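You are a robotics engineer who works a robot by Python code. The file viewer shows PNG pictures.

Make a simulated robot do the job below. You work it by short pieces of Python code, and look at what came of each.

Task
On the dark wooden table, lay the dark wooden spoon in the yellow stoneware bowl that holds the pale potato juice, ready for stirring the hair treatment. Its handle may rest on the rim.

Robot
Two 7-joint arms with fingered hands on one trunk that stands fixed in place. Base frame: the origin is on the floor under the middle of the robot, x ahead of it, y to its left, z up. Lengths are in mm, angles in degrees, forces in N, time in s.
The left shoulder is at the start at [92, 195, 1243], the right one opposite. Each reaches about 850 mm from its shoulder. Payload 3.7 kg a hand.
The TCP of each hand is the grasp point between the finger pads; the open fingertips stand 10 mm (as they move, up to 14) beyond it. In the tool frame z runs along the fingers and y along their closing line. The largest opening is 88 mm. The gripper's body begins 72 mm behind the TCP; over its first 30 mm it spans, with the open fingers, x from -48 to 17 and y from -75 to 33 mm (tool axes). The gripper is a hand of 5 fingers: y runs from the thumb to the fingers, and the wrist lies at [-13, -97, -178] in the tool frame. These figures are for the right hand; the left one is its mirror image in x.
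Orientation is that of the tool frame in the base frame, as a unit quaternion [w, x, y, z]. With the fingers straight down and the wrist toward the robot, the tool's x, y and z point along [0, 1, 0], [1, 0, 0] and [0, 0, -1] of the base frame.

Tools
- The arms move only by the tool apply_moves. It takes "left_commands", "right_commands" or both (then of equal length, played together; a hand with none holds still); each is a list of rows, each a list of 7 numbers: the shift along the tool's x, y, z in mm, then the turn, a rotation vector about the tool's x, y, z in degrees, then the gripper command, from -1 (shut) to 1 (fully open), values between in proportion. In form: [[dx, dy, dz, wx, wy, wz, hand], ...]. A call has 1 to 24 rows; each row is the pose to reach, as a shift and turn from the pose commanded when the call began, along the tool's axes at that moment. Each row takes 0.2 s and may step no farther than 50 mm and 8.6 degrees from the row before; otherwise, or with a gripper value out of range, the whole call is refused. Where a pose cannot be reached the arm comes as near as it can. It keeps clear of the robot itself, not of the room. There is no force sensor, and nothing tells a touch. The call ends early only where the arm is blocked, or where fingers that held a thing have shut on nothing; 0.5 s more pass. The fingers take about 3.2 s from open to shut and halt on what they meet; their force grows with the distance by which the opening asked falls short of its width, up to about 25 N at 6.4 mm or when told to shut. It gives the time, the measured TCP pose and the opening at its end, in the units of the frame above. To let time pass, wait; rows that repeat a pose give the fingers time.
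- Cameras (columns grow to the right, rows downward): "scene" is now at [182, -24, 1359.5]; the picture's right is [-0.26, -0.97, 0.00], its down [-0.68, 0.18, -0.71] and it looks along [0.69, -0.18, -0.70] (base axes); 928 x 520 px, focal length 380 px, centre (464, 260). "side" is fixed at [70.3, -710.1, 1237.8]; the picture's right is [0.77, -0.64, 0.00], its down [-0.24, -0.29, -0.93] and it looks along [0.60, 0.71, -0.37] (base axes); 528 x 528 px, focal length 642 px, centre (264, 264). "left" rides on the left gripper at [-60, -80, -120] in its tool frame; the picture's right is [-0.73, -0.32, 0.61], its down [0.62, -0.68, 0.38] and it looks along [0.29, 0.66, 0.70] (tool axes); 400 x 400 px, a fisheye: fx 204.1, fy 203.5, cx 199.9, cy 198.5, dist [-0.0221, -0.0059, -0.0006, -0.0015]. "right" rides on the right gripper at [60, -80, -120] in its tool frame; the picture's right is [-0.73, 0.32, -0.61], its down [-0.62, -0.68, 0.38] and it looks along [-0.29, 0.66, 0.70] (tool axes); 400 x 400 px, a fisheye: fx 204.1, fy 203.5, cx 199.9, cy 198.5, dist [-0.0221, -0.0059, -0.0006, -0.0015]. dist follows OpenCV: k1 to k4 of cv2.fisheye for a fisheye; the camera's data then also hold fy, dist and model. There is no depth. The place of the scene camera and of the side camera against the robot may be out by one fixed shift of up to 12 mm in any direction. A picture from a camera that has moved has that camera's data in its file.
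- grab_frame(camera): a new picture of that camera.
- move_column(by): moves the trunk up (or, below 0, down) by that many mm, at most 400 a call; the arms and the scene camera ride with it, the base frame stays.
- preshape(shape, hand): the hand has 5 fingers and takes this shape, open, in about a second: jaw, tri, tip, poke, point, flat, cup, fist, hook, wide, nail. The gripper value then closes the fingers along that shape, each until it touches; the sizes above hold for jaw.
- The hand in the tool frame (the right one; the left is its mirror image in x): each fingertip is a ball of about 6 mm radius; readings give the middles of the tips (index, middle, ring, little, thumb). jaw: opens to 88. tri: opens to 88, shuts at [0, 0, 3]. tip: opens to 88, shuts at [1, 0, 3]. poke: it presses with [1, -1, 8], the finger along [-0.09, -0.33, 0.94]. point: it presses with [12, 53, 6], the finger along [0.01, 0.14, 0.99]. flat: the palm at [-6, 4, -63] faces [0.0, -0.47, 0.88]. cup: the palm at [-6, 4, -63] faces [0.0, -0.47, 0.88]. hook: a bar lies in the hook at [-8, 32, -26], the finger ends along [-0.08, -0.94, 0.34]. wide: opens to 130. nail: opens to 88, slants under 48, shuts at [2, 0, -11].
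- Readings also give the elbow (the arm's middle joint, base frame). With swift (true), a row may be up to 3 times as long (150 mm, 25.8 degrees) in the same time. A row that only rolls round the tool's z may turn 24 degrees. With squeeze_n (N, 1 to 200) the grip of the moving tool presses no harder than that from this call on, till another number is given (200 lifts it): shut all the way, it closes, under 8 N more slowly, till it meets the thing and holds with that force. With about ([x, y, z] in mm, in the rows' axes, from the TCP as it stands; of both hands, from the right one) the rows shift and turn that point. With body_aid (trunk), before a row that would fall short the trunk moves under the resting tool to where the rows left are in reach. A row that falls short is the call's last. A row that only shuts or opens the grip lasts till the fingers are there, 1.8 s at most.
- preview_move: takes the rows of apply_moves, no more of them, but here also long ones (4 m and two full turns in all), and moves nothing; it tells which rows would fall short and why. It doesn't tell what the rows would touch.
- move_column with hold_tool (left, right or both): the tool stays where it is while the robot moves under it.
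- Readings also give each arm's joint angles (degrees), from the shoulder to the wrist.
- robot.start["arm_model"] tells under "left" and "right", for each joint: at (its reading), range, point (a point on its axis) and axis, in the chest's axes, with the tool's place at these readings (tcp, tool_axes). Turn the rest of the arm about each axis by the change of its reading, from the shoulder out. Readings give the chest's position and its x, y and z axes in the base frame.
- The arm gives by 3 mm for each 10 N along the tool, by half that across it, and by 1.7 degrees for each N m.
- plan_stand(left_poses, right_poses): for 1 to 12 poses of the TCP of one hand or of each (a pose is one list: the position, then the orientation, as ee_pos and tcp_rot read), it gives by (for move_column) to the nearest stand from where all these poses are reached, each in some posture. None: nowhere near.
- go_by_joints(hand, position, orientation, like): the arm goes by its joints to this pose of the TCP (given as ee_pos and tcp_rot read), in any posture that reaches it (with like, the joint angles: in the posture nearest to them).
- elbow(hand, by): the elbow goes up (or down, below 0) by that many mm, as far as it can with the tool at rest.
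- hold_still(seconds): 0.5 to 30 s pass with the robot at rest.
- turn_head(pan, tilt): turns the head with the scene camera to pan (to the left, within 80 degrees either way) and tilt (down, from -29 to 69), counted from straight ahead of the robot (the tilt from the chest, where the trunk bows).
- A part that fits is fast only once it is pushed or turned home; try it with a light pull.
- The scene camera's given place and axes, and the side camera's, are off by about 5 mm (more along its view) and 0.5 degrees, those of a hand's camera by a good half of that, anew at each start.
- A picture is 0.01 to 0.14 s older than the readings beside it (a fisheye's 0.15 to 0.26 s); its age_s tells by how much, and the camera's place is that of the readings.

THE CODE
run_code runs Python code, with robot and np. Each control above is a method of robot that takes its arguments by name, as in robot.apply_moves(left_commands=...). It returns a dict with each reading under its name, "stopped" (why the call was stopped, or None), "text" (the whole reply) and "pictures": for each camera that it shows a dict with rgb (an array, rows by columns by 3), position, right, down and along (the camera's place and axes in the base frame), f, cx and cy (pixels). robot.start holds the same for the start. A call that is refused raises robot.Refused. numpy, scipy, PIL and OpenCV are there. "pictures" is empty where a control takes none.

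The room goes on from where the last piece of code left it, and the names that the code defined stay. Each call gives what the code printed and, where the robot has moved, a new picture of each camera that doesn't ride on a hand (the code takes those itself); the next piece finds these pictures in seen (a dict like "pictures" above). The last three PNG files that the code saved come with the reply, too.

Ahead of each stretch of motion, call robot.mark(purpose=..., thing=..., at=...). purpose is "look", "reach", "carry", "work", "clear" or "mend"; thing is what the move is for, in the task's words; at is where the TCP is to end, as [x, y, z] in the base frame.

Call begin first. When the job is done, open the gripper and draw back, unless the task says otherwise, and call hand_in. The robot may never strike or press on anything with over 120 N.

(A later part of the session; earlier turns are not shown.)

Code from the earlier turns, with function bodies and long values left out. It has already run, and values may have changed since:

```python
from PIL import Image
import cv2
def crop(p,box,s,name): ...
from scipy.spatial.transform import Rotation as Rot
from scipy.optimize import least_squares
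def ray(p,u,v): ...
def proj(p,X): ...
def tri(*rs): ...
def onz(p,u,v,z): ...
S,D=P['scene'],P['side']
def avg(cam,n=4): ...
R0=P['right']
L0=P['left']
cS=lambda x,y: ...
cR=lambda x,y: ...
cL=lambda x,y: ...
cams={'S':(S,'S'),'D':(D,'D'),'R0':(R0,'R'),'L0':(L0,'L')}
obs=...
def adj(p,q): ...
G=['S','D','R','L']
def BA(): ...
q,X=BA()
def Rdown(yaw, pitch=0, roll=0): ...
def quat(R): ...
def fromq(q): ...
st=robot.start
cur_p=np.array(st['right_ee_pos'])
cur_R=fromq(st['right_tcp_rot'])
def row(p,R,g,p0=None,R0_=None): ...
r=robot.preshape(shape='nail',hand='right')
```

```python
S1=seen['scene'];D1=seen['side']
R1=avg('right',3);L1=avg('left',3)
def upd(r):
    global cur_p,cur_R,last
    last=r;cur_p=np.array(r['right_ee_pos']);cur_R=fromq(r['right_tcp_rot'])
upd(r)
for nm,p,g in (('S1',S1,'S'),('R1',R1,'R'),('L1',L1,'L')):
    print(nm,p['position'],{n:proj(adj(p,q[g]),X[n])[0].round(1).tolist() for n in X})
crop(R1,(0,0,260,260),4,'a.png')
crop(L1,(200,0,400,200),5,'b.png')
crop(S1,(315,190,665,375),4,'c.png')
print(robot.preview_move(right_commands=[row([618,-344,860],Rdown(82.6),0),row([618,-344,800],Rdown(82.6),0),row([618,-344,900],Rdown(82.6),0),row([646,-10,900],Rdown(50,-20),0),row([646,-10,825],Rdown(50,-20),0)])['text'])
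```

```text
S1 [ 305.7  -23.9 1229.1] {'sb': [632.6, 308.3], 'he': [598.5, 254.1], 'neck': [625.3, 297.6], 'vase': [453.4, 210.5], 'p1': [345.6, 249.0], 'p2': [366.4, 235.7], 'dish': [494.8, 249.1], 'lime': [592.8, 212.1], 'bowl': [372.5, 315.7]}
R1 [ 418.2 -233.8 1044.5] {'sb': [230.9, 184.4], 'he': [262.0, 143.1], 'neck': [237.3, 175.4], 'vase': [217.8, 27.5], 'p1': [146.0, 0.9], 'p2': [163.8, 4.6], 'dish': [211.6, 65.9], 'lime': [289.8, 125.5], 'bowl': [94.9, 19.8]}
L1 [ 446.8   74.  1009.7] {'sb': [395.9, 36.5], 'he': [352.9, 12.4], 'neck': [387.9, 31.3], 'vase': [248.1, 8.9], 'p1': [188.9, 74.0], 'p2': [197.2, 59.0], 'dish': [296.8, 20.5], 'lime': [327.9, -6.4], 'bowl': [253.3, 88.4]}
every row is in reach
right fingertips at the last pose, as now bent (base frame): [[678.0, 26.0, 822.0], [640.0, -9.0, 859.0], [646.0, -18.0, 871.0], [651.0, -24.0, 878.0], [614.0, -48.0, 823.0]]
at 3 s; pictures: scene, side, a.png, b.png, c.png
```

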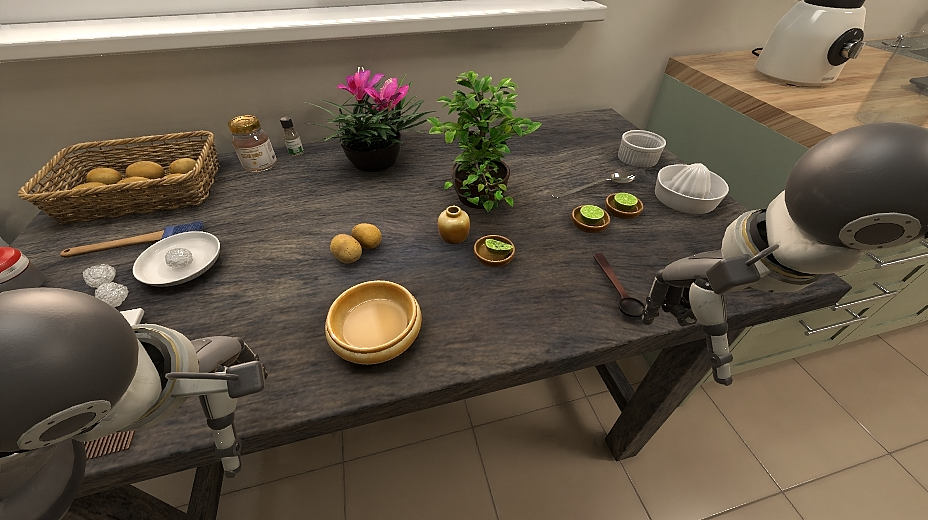

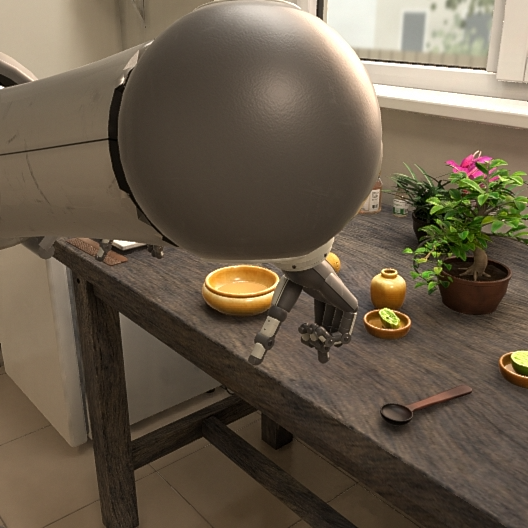

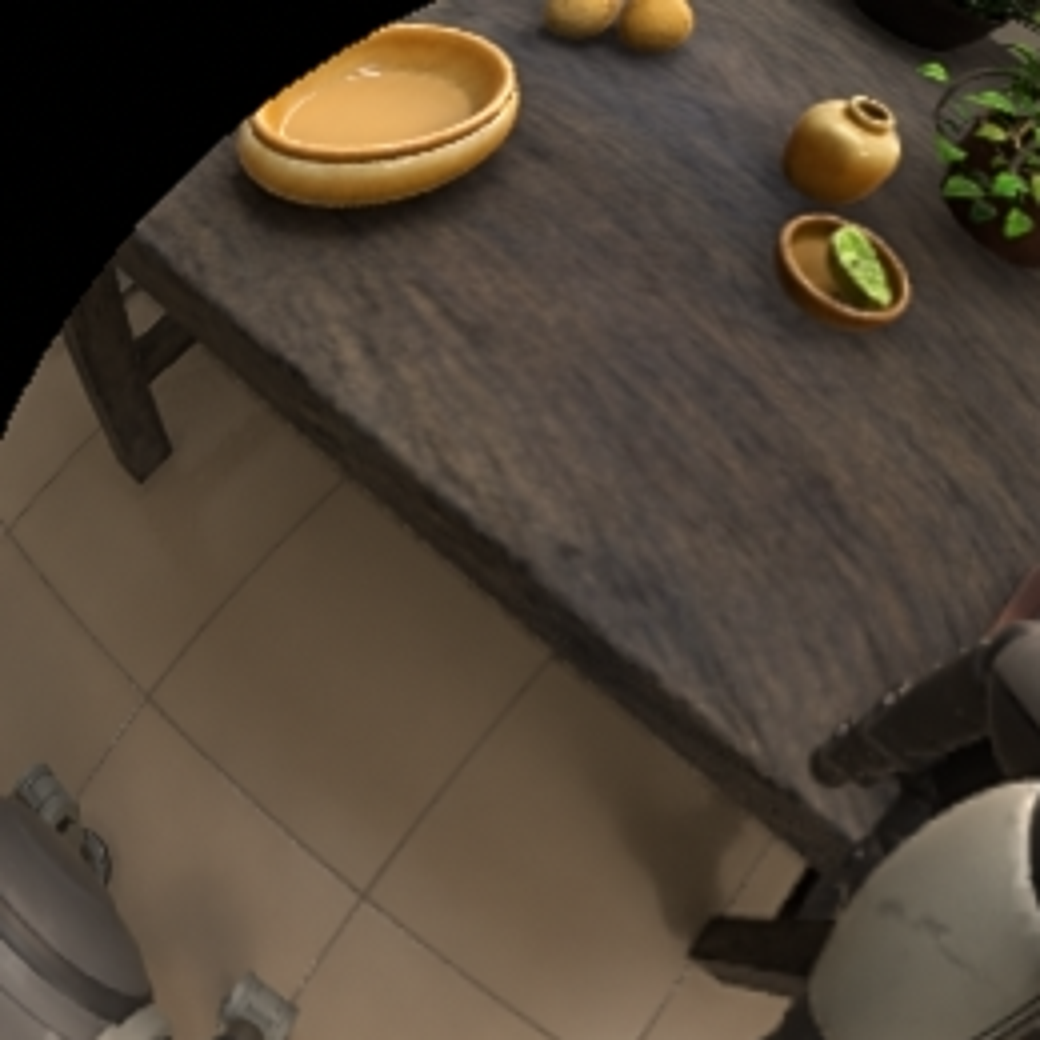

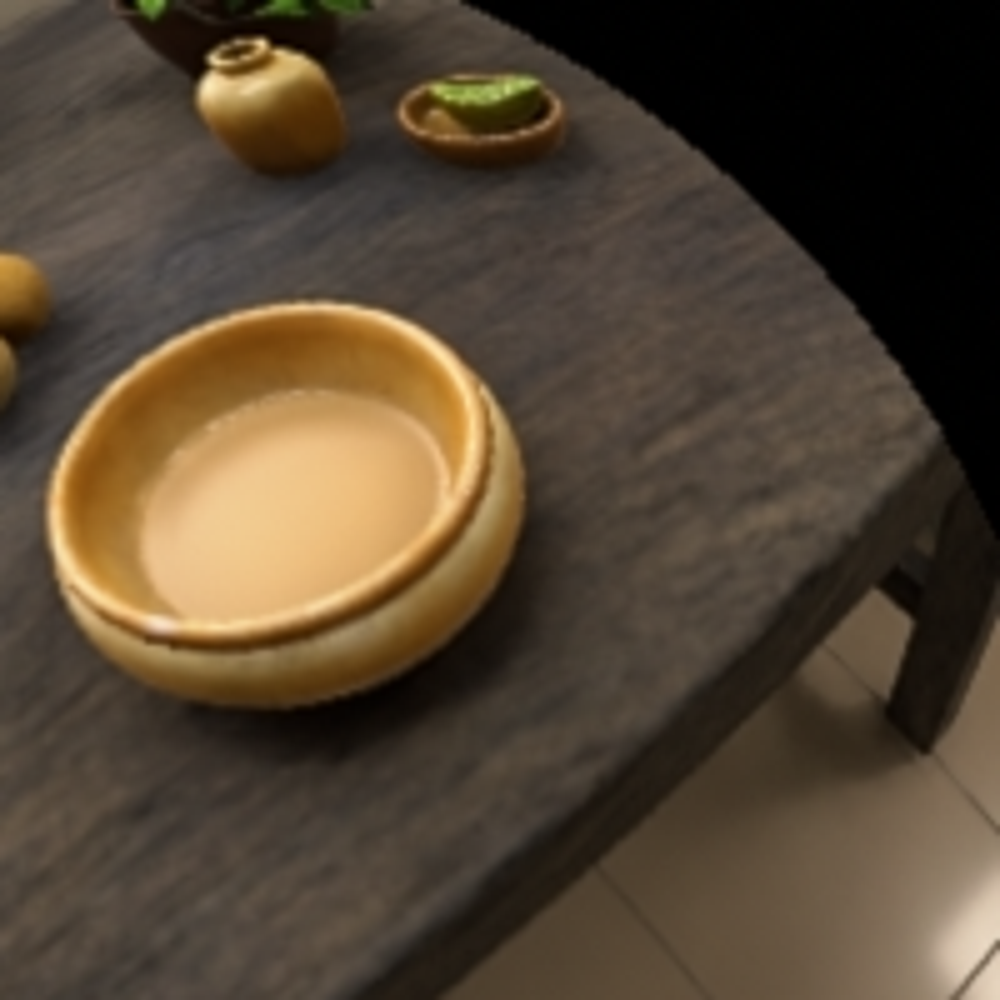

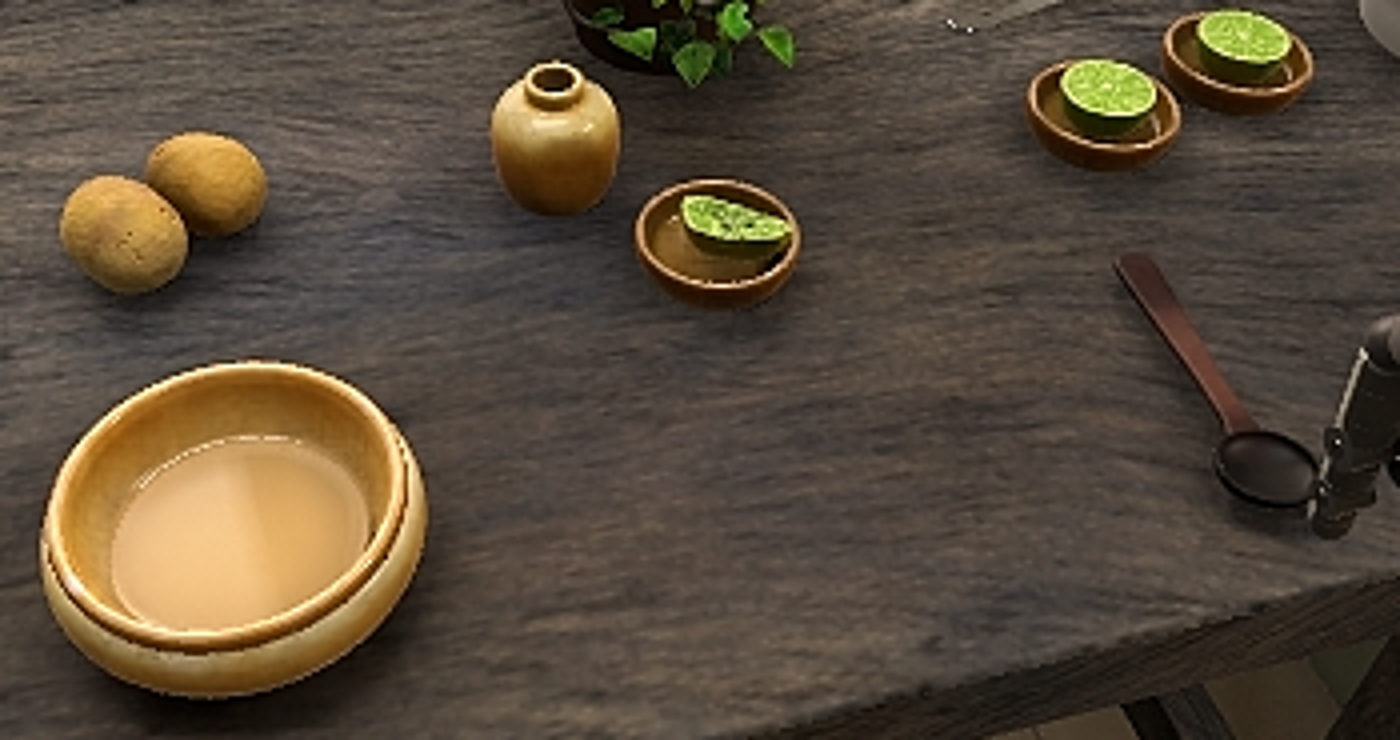

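```python
c1=lambda x,y:(315+x/4,190+y/4); cR1=lambda x,y:(x/4,y/4); cL1=lambda x,y:(200+x/5,y/5)
cams.update({'S1':(S1,'S'),'R1':(R1,'R'),'L1':(L1,'L')})
obs.pop('bowl')
obs['sb']['S1']=c1(1268,468);obs['he']['S1']=c1(1131,254);obs['neck']['S1']=c1(1241,429)
obs['vase'].update(S1=c1(554,79),R1=cR1(873,110),L1=cL1(239,51))
obs['p1']['S1']=c1(124,234);obs['p2']['S1']=c1(206,184)
obs['dish'].update(S1=c1(717,234),R1=cR1(845,267),L1=cL1(482,109))
obs['lime']['S1']=c1(1108,88)
q,X=BA()
C={c:adj(p,q[g]) for c,(p,g) in cams.items()}
def fitcircle(pts,x0):
    def f(x):
        out=[]
        for c,uv in pts:
            a=np.linspace(0,2*np.pi,1500);W=np.stack([x[0]+x[3]*np.cos(a),x[1]+x[3]*np.sin(a),x[2]+0*a],1)
            pp=proj(C[c],W);i=np.argmin(np.linalg.norm(pp-uv,axis=1));t=pp[(i+1)%1499]-pp[i-2];t/=np.linalg.norm(t)
            e=pp[i]-uv;out.append(e[0]*t[1]-e[1]*t[0])
        return out
    s=least_squares(f,x0,diff_step=1e-4);return s.x.round(1),np.sqrt(np.mean(s.fun**2)).round(2)
cD=lambda x,y:(192+x/9,245+y/9)
rim=[('S1',c1(*p)) for p in [(250,365),(53,520),(403,465),(200,638),(120,408),(340,390),(340,588),(100,607)]]+[('L1',cL1(*p)) for p in [(310,307),(57,520),(473,440),(220,633),(130,385),(400,562)]]+[('D',cD(*p)) for p in [(460,187),(135,315),(770,305),(450,442)]]
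print('rim',fitcircle(rim,[621,10,843,56]))
ju=[('S1',c1(*p)) for p in [(255,437),(110,545),(372,510),(150,472),(330,452)]]+[('L1',cL1(*p)) for p in [(310,391),(138,535),(450,480),(210,427)]]+[('D',cD(*p)) for p in [(450,328),(225,400),(680,385)]]
print('juice',fitcircle(ju,[621,10,815,46]))
cd=lambda x,y:(365+x/8,365+y/8)
sp=[('D',cd(*p)) for p in [(126,372),(220,313),(380,395),(290,450)]]+[('S1',c1(*p)) for p in [(1216,460),(1260,432),(1280,504),(1303,446)]]+[('S',(530+x/10,245+y/10)) for x,y in [(340,555),(420,497),(525,575),(440,636)]]
print('spoon bowl',fitcircle(sp,[566,-337,811,18]))
for a,b,z in [((770,160),(850,205),804),((560,243),(600,283),807),((400,305),(430,338),810)]:
    print(onz(C['D'],*cd(*a),z),onz(C['D'],*cd(*b),z))
print('table corner',tri(ray(C['S'],745,286),ray(C['S1'],851,286)),tri(ray(C['S'],581,133),ray(C['S1'],610,108)))
print('table corner L',tri(ray(C['D'],33,226),ray(C['L0'],140,330)))
```

```text
S [ 1.58  3.34 -1.89  0.4  -0.03  0.15]
D [-6.26  3.3  -3.48 -0.05  0.02  0.17]
R [ 0.47  0.78 -1.04 -0.22  0.02 -0.1 ]
L [-0.99 -0.5   1.41 -0.09 -0.31 -0.15]
sb [ 568.6 -339.7  807.9] [2.4 2.1 2.9]
he [ 688.1 -355.5  799.5] [2.8 2.2 2.9]
neck [ 589.3 -342.2  806. ] [2.5 2.1 2.9]
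vase [ 794.9 -137.5  854.1] [3.2 1.9 2.7]
p1 [789.1  42.6 816.7] [3.8 2.  3.3]
p2 [812.9   8.  816.8] [3.8 2.  3.2]
dish [ 731.4 -189.9  811.7] [2.9 1.9 2.7]
lime [ 765.6 -381.   823.9] [4.4 3.2 4. ]
rms px 0.19971744885817208
rim (array([627. ,  11.9, 839.4,  54.5]), np.float64(0.79))
juice (array([626.6,  11.6, 816.8,  43.2]), np.float64(0.46))
spoon bowl (array([ 568.7, -339.8,  808.1,   17.2]), np.float64(0.45))
[ 678.1 -351.   804. ] [ 676.7 -366.   804. ]
[ 631.1 -346.4  807. ] [ 627.  -356.4  807. ]
[ 596.5 -343.6  810. ] [ 593.2 -351.5  810. ]
table corner (array([ 526.6, -697.1,  793.3]), [0.6, 0.6]) (array([1255.3, -718.8,  776.8]), [1.7, 1.7])
table corner L (array([523.3, 600.1, 798. ]), [1.9, 1.9])
at 3 s; pictures: none, as the robot has not moved
```

```python
from scipy.spatial.transform import Slerp
from math import comb
def path(ctrl,R1_,g0,g1,n,ease=True):
    pts=np.array([cur_p]+[np.array(c,float) for c in ctrl]);k=len(pts)-1
    sl=Slerp([0,1],Rot.concatenate([cur_R,R1_]));rows=[]
    for i in range(1,n+1):
        t=i/n; s=(0.3*t+0.7*t*t*(3-2*t)) if ease else t; s=min(s,1.0)
        p=sum(comb(k,j)*s**j*(1-s)**(k-j)*pts[j] for j in range(k+1))
        rows.append(row(p,sl(s),g0+(g1-g0)*min(1,t*1.2)))
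    return rows
u=X['he']-X['sb'];u[2]=0;u/=np.linalg.norm(u);yawg=np.degrees(np.arctan2(u[1],u[0]))+90
gp=X['sb']+52*u;print(gp,yawg)
rows=path([[gp[0],gp[1],900],[gp[0]+1.5,gp[1],828]],Rdown(yawg),1,-0.45,15)
pv=robot.preview_move(right_commands=rows);print(pv['text'])
if 'every row is in reach' in pv['text']:
    robot.mark(purpose='reach',thing='dark wooden spoon',at=[float(gp[0]+1.5),float(gp[1]),828])
    r=robot.apply_moves(right_commands=rows);upd(r);print(r['text'])
    R2=avg('right',3);crop(R2,(80,150,280,350),5,'a.png')
```

```text
[ 620.12907618 -346.53542115  807.85148121] 82.45486183975521
every row is in reach
right fingertips at the last pose, as now bent (base frame): [[629.0, -299.0, 825.0], [629.0, -350.0, 862.0], [642.0, -355.0, 870.0], [652.0, -358.0, 874.0], [616.0, -396.0, 826.0]]
t: 6.4
left_ee_pos: [502.3, 132.6, 877.2]
left_tcp_rot: [-0.069, 0.704, 0.704, -0.069]
left_width: 87.8
left_shape: jaw
left_fingertips: [[-4.9, 48.8, 1.9], [9.0, 50.8, 3.2], [23.3, 49.6, 0.1], [35.4, 47.9, -15.9], [-0.3, -50.1, 1.4]]
left_joint angles: [61.9, 40.0, -39.6, 143.2, 39.4, -115.1, 63.1]
left_elbow: [355.0, 394.0, 907.2]
right_ee_pos: [622.9, -346.4, 827.2]
right_tcp_rot: [0.0, 0.064, 0.998, 0.001]
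right_width: 24.2
right_shape: nail
right_fingertips: [[2.6, 16.5, -11.1], [-8.3, -3.3, -41.3], [-21.6, -5.6, -46.8], [-30.3, -7.0, -52.2], [1.1, -18.1, -12.0]]
right_joint angles: [-44.8, 115.0, 45.9, 85.5, 143.4, -54.8, -90.7]
right_elbow: [347.5, -486.2, 1145.2]
right joints allow a turn about the tool's z of: [50.0, -110.0]
trunk travel left (down, up): [-141.0, 274.0]
chest position: [171.8, 1.2, 1125.6]
chest axes: [[0.8799, 0.0001, -0.4752], [0.0, 1.0, 0.0001], [0.4752, -0.0001, 0.8799]]
head pan, tilt: [-14.9, 44.4]
at 6 s; pictures: scene, side, a.png
```

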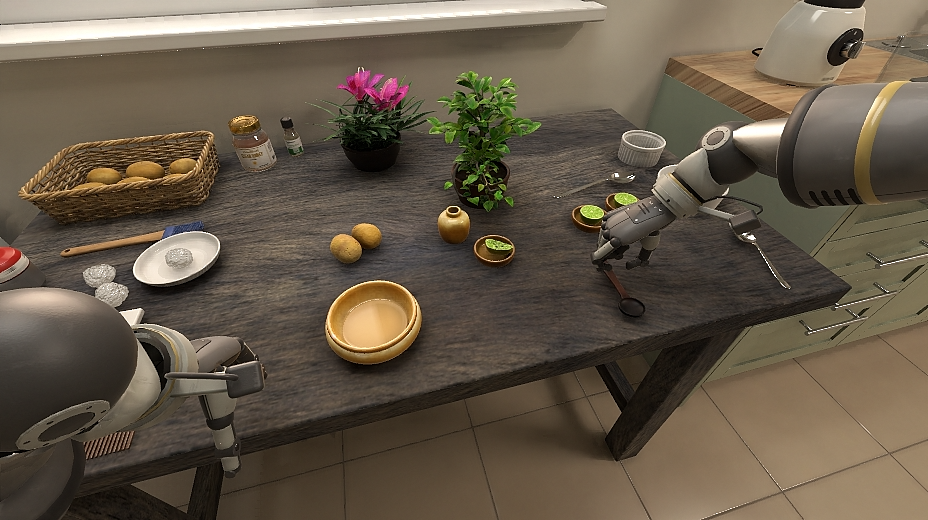

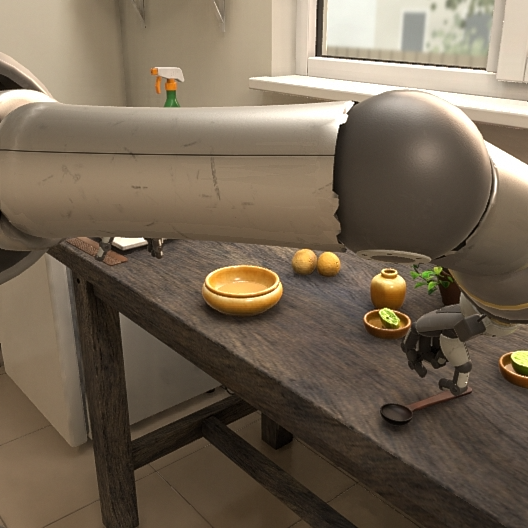

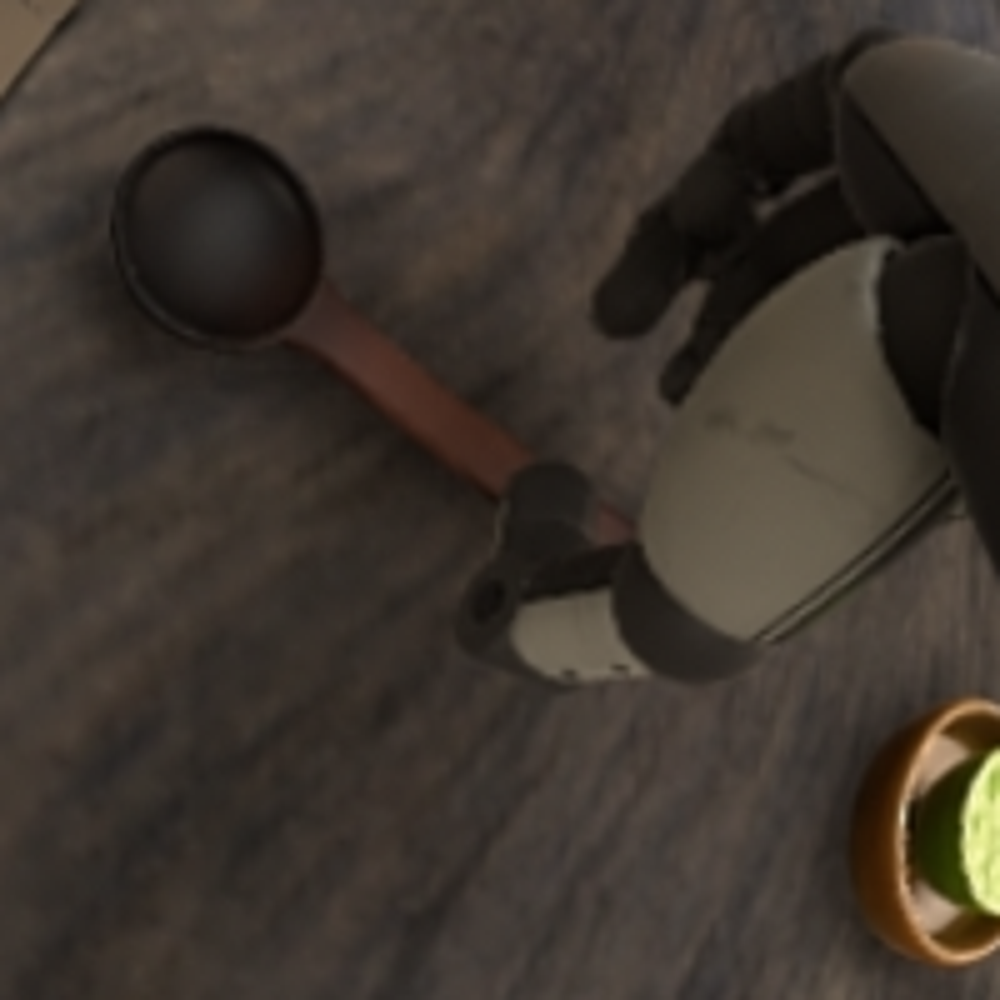

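```python
from PIL import ImageDraw
S2=avg('scene',3);D2=avg('side',3)
def over(p,g,box,s,name,pts,rad=0,gain=1.0):
    pa=adj(p,q[g]);im=Image.fromarray(np.clip(p['rgb']*gain,0,255).astype(np.uint8)).crop(box);im=im.resize((im.width*s,im.height*s),Image.BICUBIC);d=ImageDraw.Draw(im)
    for k,W in enumerate(pts):
        uv=proj(pa,W[:3])[0];x,y=(uv[0]-box[0])*s,(uv[1]-box[1])*s
        d.ellipse([x-2,y-2,x+2,y+2],fill='cyan')
        if len(W)>3:
            rr=W[3]*pa['f']/np.linalg.norm(np.array(W[:3])-pa['position'])*s;d.ellipse([x-rr,y-rr,x+rr,y+rr],outline='cyan')
    im.save(name)
tips=cur_p+cur_R.apply(np.array(r['right_fingertips']));print(tips)
pts=[np.r_[tips[0],6],np.r_[tips[4],6],X['sb'],X['neck'],X['he']]
over(R2,'R',(80,150,280,350),5,'a.png',pts,gain=1.8)
over(S2,'S',(580,225,680,325),10,'b.png',pts,gain=1.5)
over(D2,'D',(375,325,485,435),9,'c.png',pts,gain=1.5)
```

```text
[[ 622.42743953 -329.72523985  838.33324124]
 [ 630.70521477 -350.81555713  868.49226898]
 [ 643.60178672 -354.80651334  873.98596542]
 [ 652.05100885 -357.31708077  879.38204701]
 [ 619.49554155 -364.23514895  839.16399284]]
at 6 s; pictures: a.png, b.png, c.png
```

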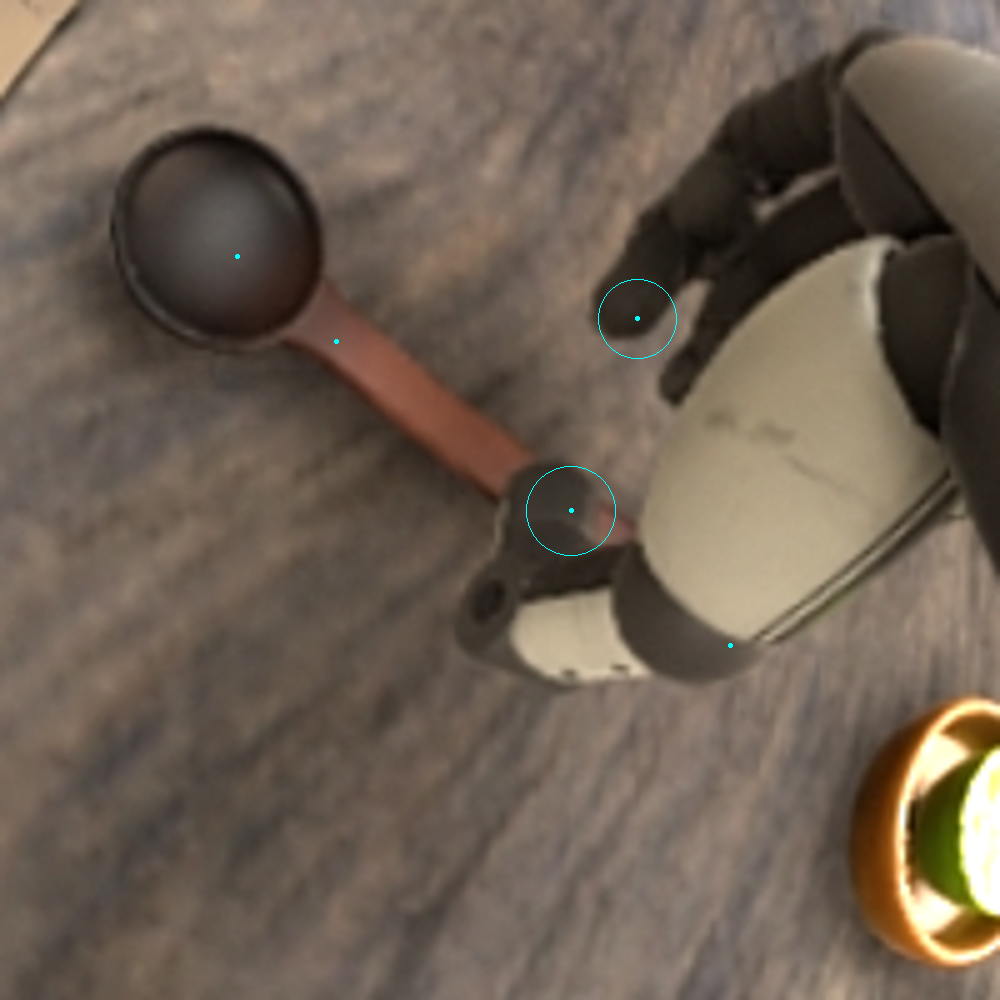

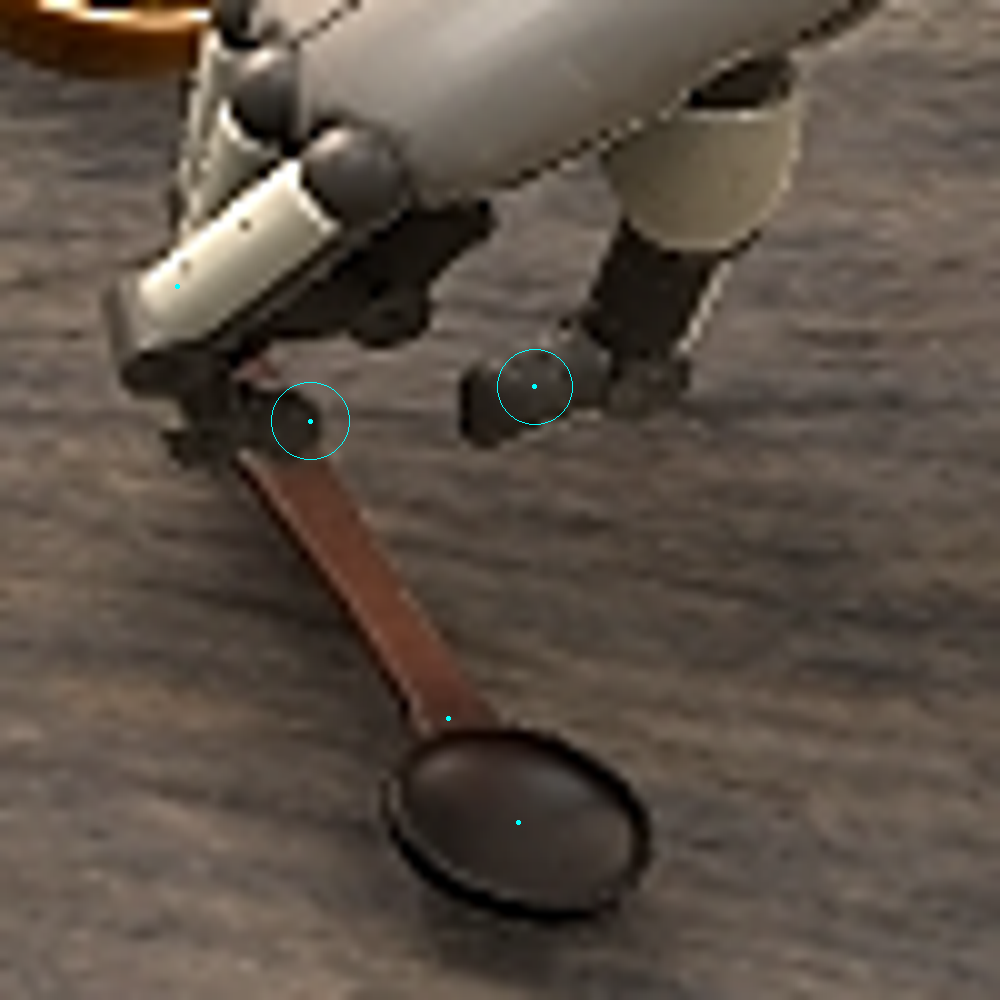

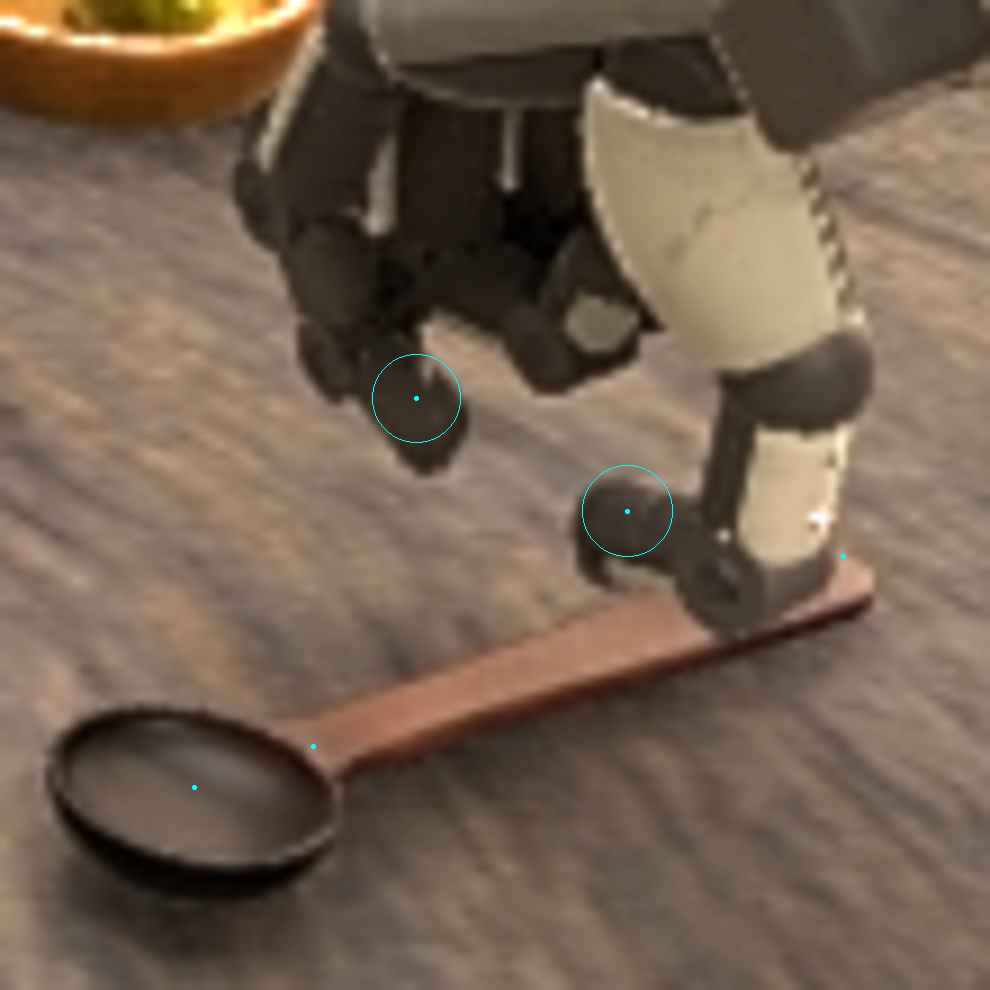

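```python
cR2=lambda x,y:(80+x/5,150+y/5); cS2=lambda x,y:(580+x/10,225+y/10); cD2=lambda x,y:(375+x/9,325+y/9)
cams.update({'R2':(R2,'R'),'S2':(S2,'S')})
obs['sb']['R2']=cR2(217,235);obs['neck']['R2']=cR2(316,320)
obs['ti']={'R2':cR2(629,302),'S2':cS2(285,422),'D':cD2(420,412)}
obs['tt']={'R2':cR2(552,505),'S2':cS2(503,396),'D':cD2(622,520)}
known={'ti':tips[0],'tt':tips[4]}
def BA():
    names=list(obs)
    X0=np.array([tri(*[ray(cams[c][0],*uv) for c,uv in obs[n].items()])[0] for n in names])
    sig={'S':[6,6,8,.4,.4,.4],'D':[6,6,8,.4,.4,.4],'R':[2,2,3,.25,.25,.25],'L':[2,2,3,.25,.25,.25]}
    def f(x):
        q=dict(zip(G,x[:24].reshape(4,6)));X=x[24:].reshape(-1,3)
        r=[q[g]/sig[g] for g in G]
        cc={c:adj(p,q[g]) for c,(p,g) in cams.items()}
        for n,Xi in zip(names,X):
            for c,uv in obs[n].items(): r.append((proj(cc[c],Xi)[0]-uv)/(1.0 if n in known or c=='R2' else 0.5))
            if n in known: r.append((Xi-known[n])/1.5)
        return np.concatenate(r)
    s=least_squares(f,np.r_[np.zeros(24),X0.ravel()])
    sd=np.sqrt(np.diag(np.linalg.inv(s.jac.T@s.jac)))
    q=dict(zip(G,s.x[:24].reshape(4,6)));X=dict(zip(names,s.x[24:].reshape(-1,3)))
    for g in G: print(g,q[g].round(2))
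    for n,e in zip(names,sd[24:].reshape(-1,3)): print(n,X[n].round(1),e.round(1))
    print('rms',np.sqrt(np.mean(s.fun[24:]**2)))
    return q,X
q,X=BA();C={c:adj(p,q[g]) for c,(p,g) in cams.items()}
print('rim',fitcircle(rim,[625,10,840,56]));print('juice',fitcircle(ju,[625,10,815,46]))
print('table corner',tri(ray(C['S'],745,286),ray(C['S1'],851,286)),tri(ray(C['D'],33,226),ray(C['L0'],140,330)))
# table height by texture correlation
def ortho(p,z,x0,x1,y0,y1):
    xs,ys=np.meshgrid(np.arange(x0,x1,1.),np.arange(y0,y1,1.),indexing='ij')
    uv=proj(p,np.stack([xs.ravel(),ys.ravel(),np.full(xs.size,z)],1)).reshape(*xs.shape,2).astype(np.float32)-0.5
    g=cv2.remap(p['rgb'].mean(2).astype(np.float32),uv[...,0],uv[...,1],cv2.INTER_CUBIC)
    g=cv2.GaussianBlur(g,(0,0),1.2)-cv2.GaussianBlur(g,(0,0),6);return (g-g.mean())/g.std()
for a,b,box in (('S1','R2',(545,620,-440,-385)),('D','R2',(545,620,-440,-385)),('S1','D',(560,700,-310,-230)),('S1','R1',(560,680,-280,-150)),('S1','L1',(560,720,-140,-80))):
    zs=np.arange(785,810,.5);cs=[(ortho(C[a],z,*box)*ortho(C[b],z,*box)).mean() for z in zs];print(a,b,zs[np.argmax(cs)],round(max(cs),2))
```

```text
S [ 4.73  2.95 -3.93  0.39 -0.05  0.14]
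D [-7.2   1.36 -3.24 -0.12  0.07  0.23]
R [ 2.02  2.26 -1.7  -0.24  0.01 -0.12]
L [ 0.06 -0.78 -0.88  0.02 -0.24 -0.11]
sb [ 565.7 -341.1  811.1] [0.9 0.8 1.3]
he [ 684.9 -356.9  802.5] [1.2 0.9 1.5]
neck [ 586.2 -343.6  809.3] [0.9 0.8 1.3]
vase [ 792.1 -139.7  856.3] [1.8 1.1 1.6]
p1 [786.6  40.1 818.7] [2.7 1.5 2.5]
p2 [810.3   5.4 818.9] [2.7 1.4 2.4]
dish [ 728.6 -191.9  814.2] [1.5 1.  1.5]
lime [ 761.9 -382.2  827. ] [3.5 2.5 3.2]
ti [ 622.2 -329.4  838.5] [0.9 0.9 1.1]
tt [ 619.3 -364.4  838.2] [0.9 0.9 1.1]
rms 0.43639274293636604
rim (array([625. ,   9.6, 841.3,  54.4]), np.float64(0.82))
juice (array([624.6,   9.2, 818.9,  43. ]), np.float64(0.49))
table corner (array([ 524.8, -699.4,  795. ]), [0.6, 0.6]) (array([522.5, 595.4, 800.3]), [1.9, 1.9])
S1 R2 798.0 0.07
D R2 796.0 0.96
S1 D 798.0 0.78
S1 R1 797.5 0.84
S1 L1 798.0 0.95
at 6 s; pictures: none, as the robot has not moved
```

```python
print('thumb nail',tri(ray(C['S2'],*cS2(482,440)),ray(C['D'],*cD2(600,585))))
print('thumb knuckle',tri(ray(C['S2'],*cS2(650,390)),ray(C['D'],*cD2(722,582)),ray(C['R2'],*cR2(487,600))))
print('index nail',tri(ray(C['S2'],*cS2(305,458)),ray(C['D'],*cD2(432,470)),ray(C['R2'],*cR2(598,325))))
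# handle top edges: planes from R2 intersected with rays from the scene view
def plane(p,a,b):
    o,d1=ray(p,*a);_,d2=ray(p,*b);n=np.cross(d1,d2);return o,n/np.linalg.norm(n)
def hit(pl,rr): o,n=pl;a,d=rr;return (a+d*((o-a)@n)/(d@n)).round(1)
far=plane(C['R2'],cR2(400,346),cR2(520,443));near=plane(C['R2'],cR2(380,400),cR2(490,486))
for p in [(330,580),(290,520),(380,660)]: print('left edge',hit(far,ray(C['S2'],*cS2(*p))))
for p in [(402,580),(366,520),(452,660)]: print('right edge',hit(near,ray(C['S2'],*cS2(*p))))
u=X['he']-X['sb'];u[2]=0;u/=np.linalg.norm(u);v=np.array([-u[1],u[0],0])
pts=[np.r_[(X['sb']+s*u+w*v)[:2],z] for s in (40,50,60) for w,z in ((5,808.5),(-5,808.5),(-5,804.5))]
over(D2,'D',(395,385,455,425),16,'a.png',pts,gain=1.6)
over(R2,'R',(130,195,200,265),14,'b.png',pts,gain=2.2)
```

```text
thumb nail (array([ 618.2, -362.3,  829.5]), [0.6, 0.6])
thumb knuckle (array([ 612.3, -382.3,  841.4]), [0.2, 0.3, 0.3])
index nail (array([ 620.4, -333.2,  832.5]), [0.4, 1.4, 1.7])
left edge [ 615.2 -341.6  809. ]
left edge [ 628.6 -343.1  807.9]
left edge [ 598.3 -339.5  810. ]
right edge [ 612.  -351.7  809.4]
right edge [ 624.8 -353.5  808.9]
right edge [ 595.4 -349.4  810.3]
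at 6 s; pictures: a.png, b.png
```

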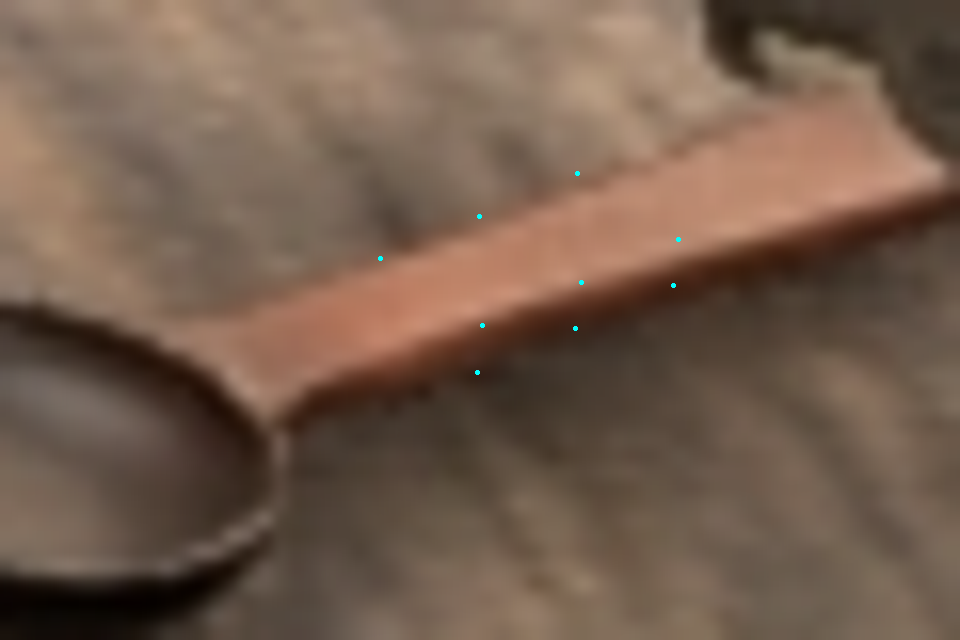

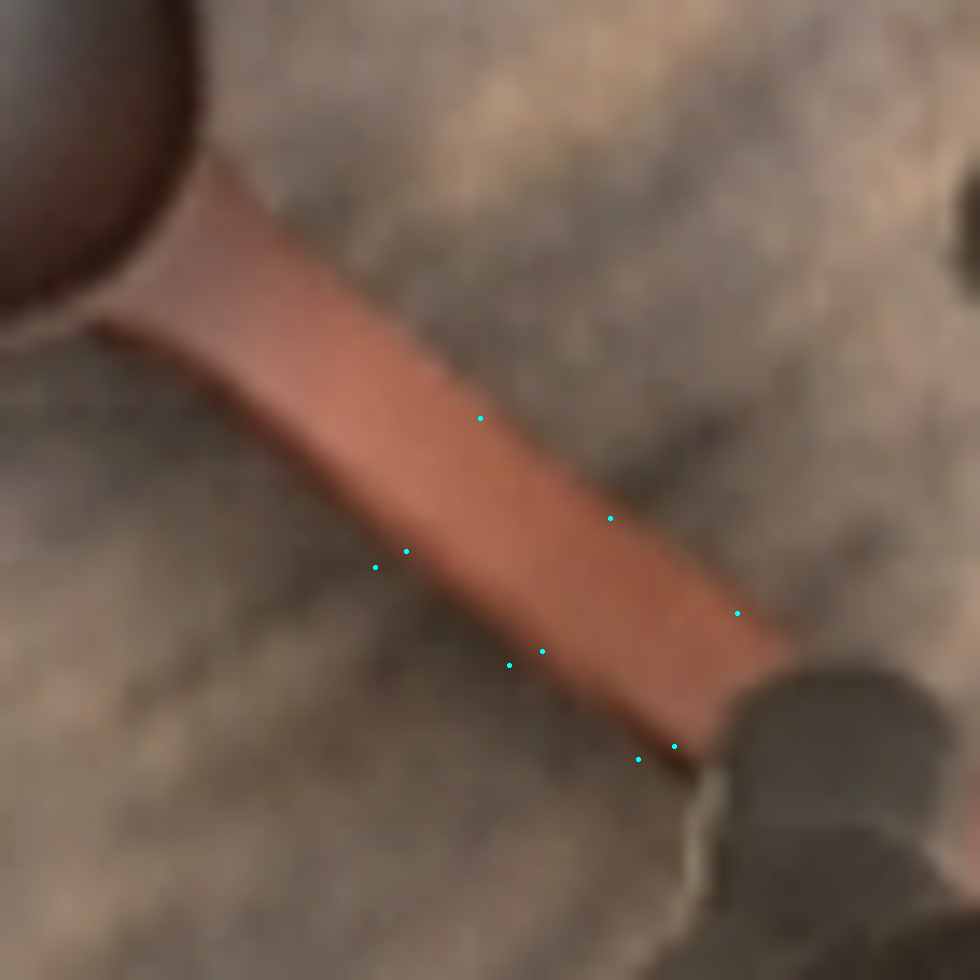

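```python
tg=cur_p+np.array([-3.3,-0.7,-29.7])
robot.mark(purpose='reach',thing='dark wooden spoon',at=tg.round(1).tolist())
r=robot.apply_moves(right_commands=path([tg],cur_R,-0.45,-0.45,5));upd(r)
def brief(r): print({k:r[k] for k in r if k in('t','stopped','right_ee_pos','right_tcp_rot','right_width','right_fingertips','right_joint angles','left_ee_pos')})
brief(r)
def views(bR=(80,150,280,350),bS=(575,235,675,335),bD=(375,340,485,440),pts=()):
    global Rn,Sn,Dn,tipsn
    Rn=avg('right',2);Sn=avg('scene',2);Dn=avg('side',2)
    tipsn=cur_p+cur_R.apply(np.array(last['right_fingertips']))
    over(Rn,'R',bR,1000//(bR[2]-bR[0]),'a.png',pts,gain=1.5);over(Sn,'S',bS,1000//(bS[2]-bS[0]),'b.png',pts,gain=1.3);over(Dn,'D',bD,1000//(bD[2]-bD[0]),'c.png',pts,gain=1.3)
views()
```

```text
{'stopped': None, 't': 7.8, 'left_ee_pos': [502.4, 132.6, 876.9], 'right_ee_pos': [618.8, -347.5, 797.8], 'right_tcp_rot': [-0.001, 0.064, 0.998, 0.001], 'right_width': 23.8, 'right_fingertips': [[1.9, 17.2, -10.2], [-8.2, -2.8, -39.8], [-21.7, -6.3, -46.5], [-30.3, -7.0, -52.2], [1.5, -18.2, -11.0]], 'right_joint angles': [-49.5, 116.0, 46.5, 83.8, 144.9, -52.4, -94.2]}
at 8 s; pictures: scene, side, a.png, b.png, c.png
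```

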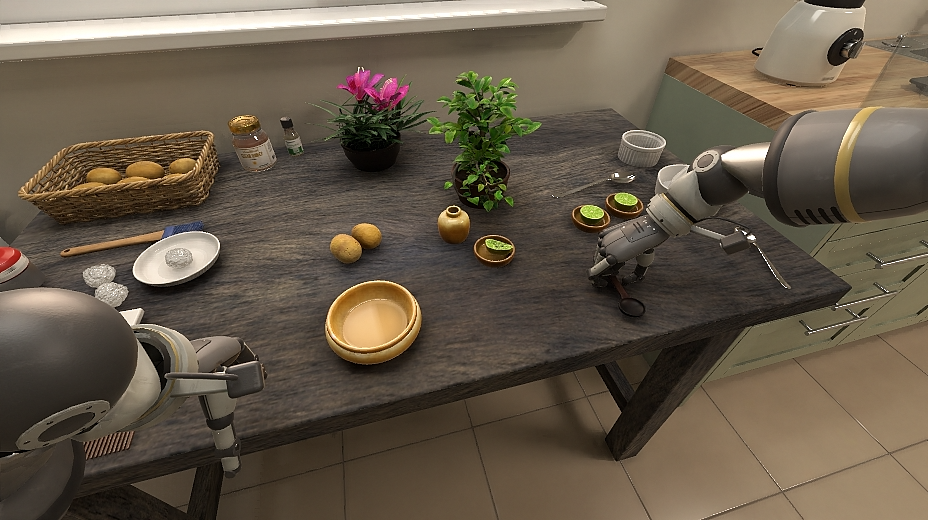

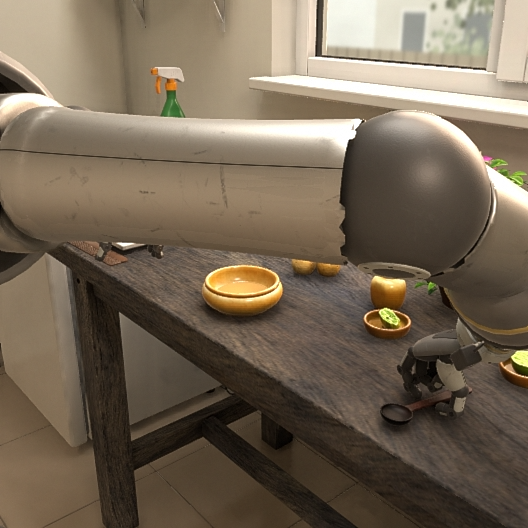

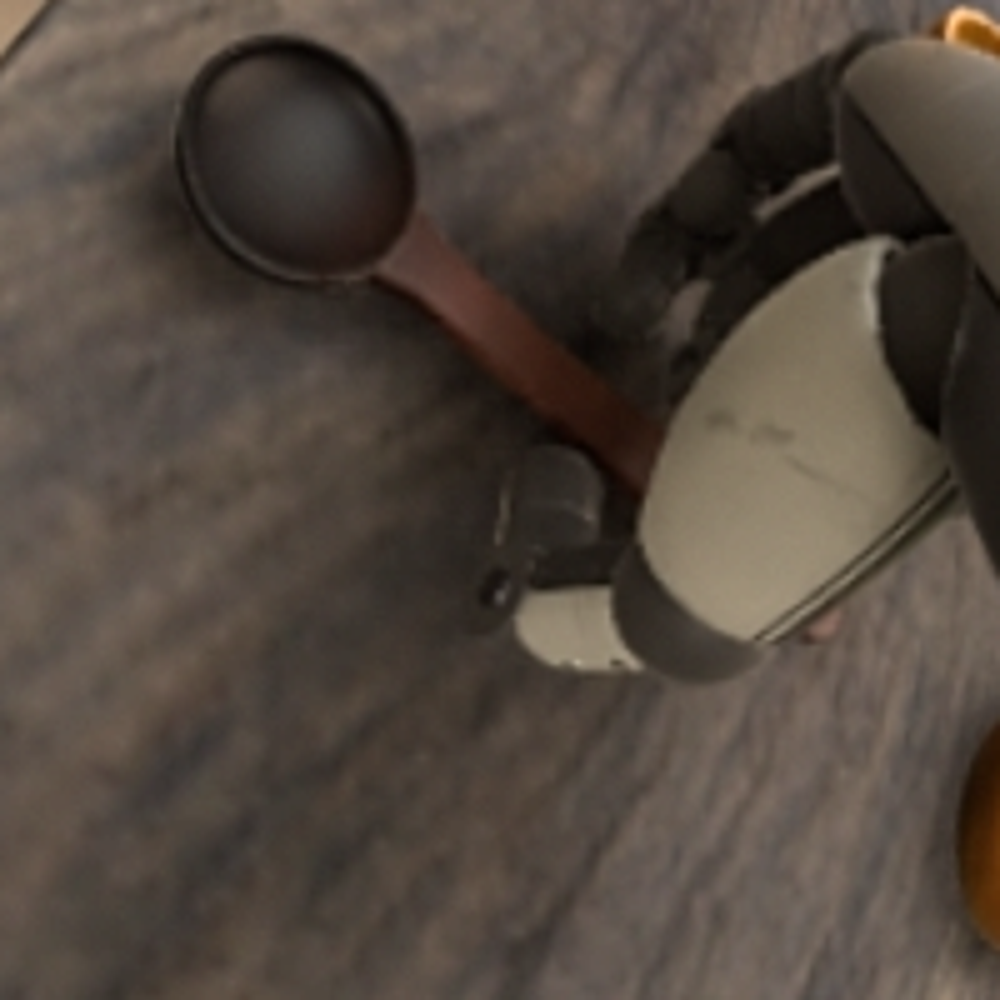

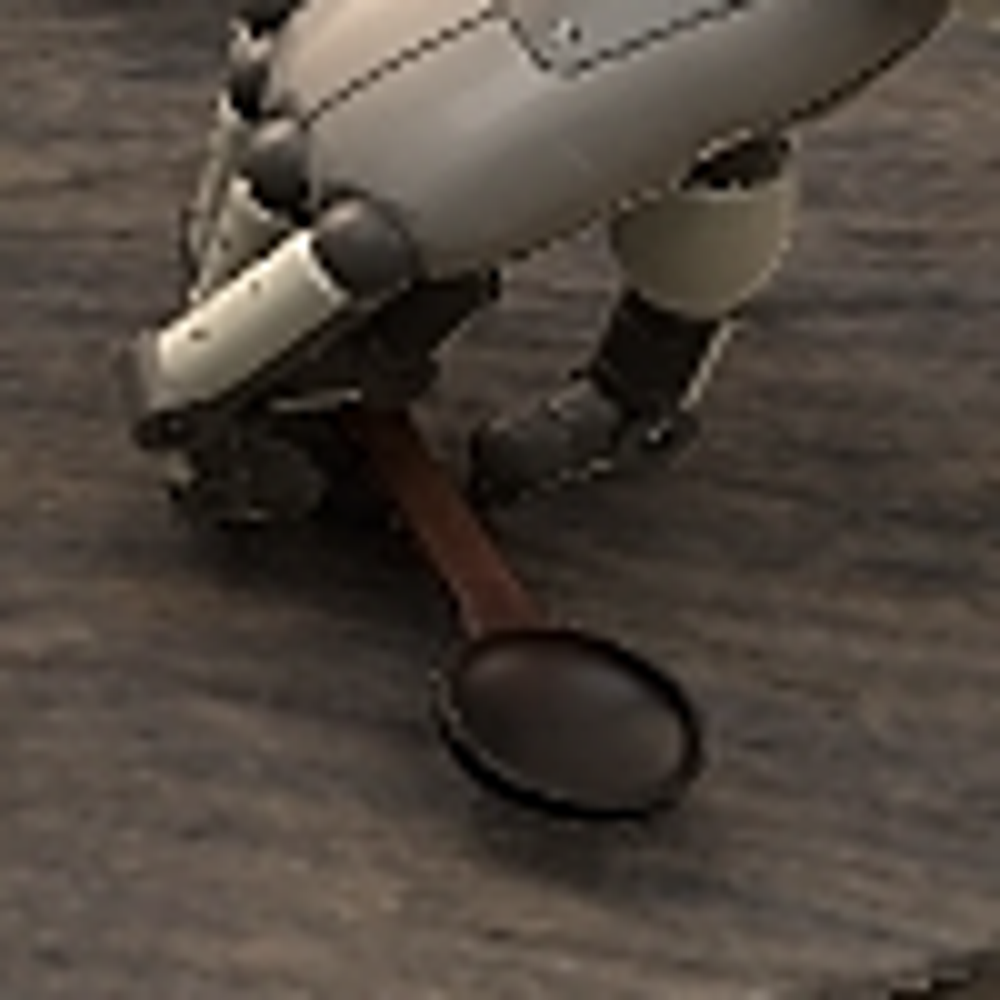

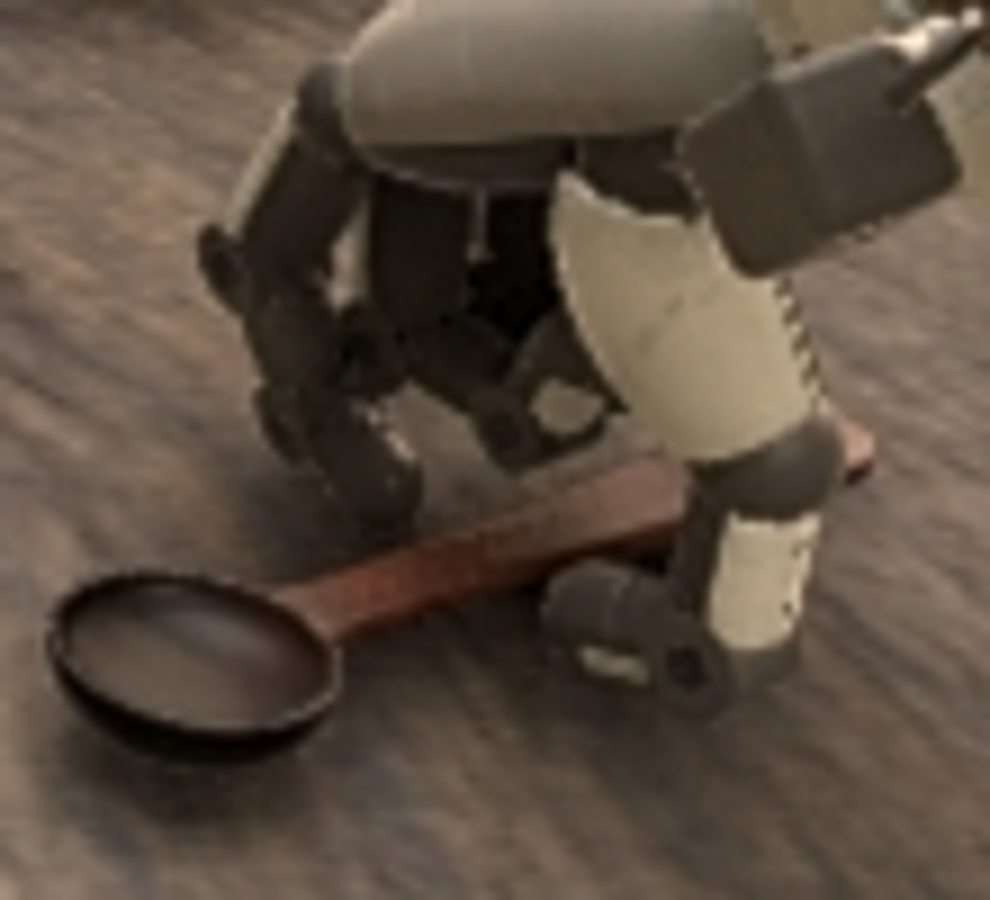

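```python
robot.mark(purpose='reach',thing='dark wooden spoon',at=cur_p.tolist())
r=robot.apply_moves(right_commands=[[0,0,0,0,0,0,-1]],squeeze_n=5);upd(r);brief(r)
views()
```

```text
{'stopped': None, 't': 9.5, 'left_ee_pos': [502.5, 132.6, 876.9], 'right_ee_pos': [618.9, -347.6, 797.9], 'right_tcp_rot': [-0.001, 0.065, 0.998, 0.0], 'right_width': 5.9, 'right_fingertips': [[3.2, 6.8, -9.5], [-7.9, -3.0, -44.0], [-21.2, -6.3, -50.0], [-30.5, -7.9, -54.9], [1.8, -11.6, -11.6]], 'right_joint angles': [-49.5, 116.0, 46.5, 83.8, 144.9, -52.4, -94.1]}
at 9 s; pictures: scene, side, a.png, b.png, c.png
```

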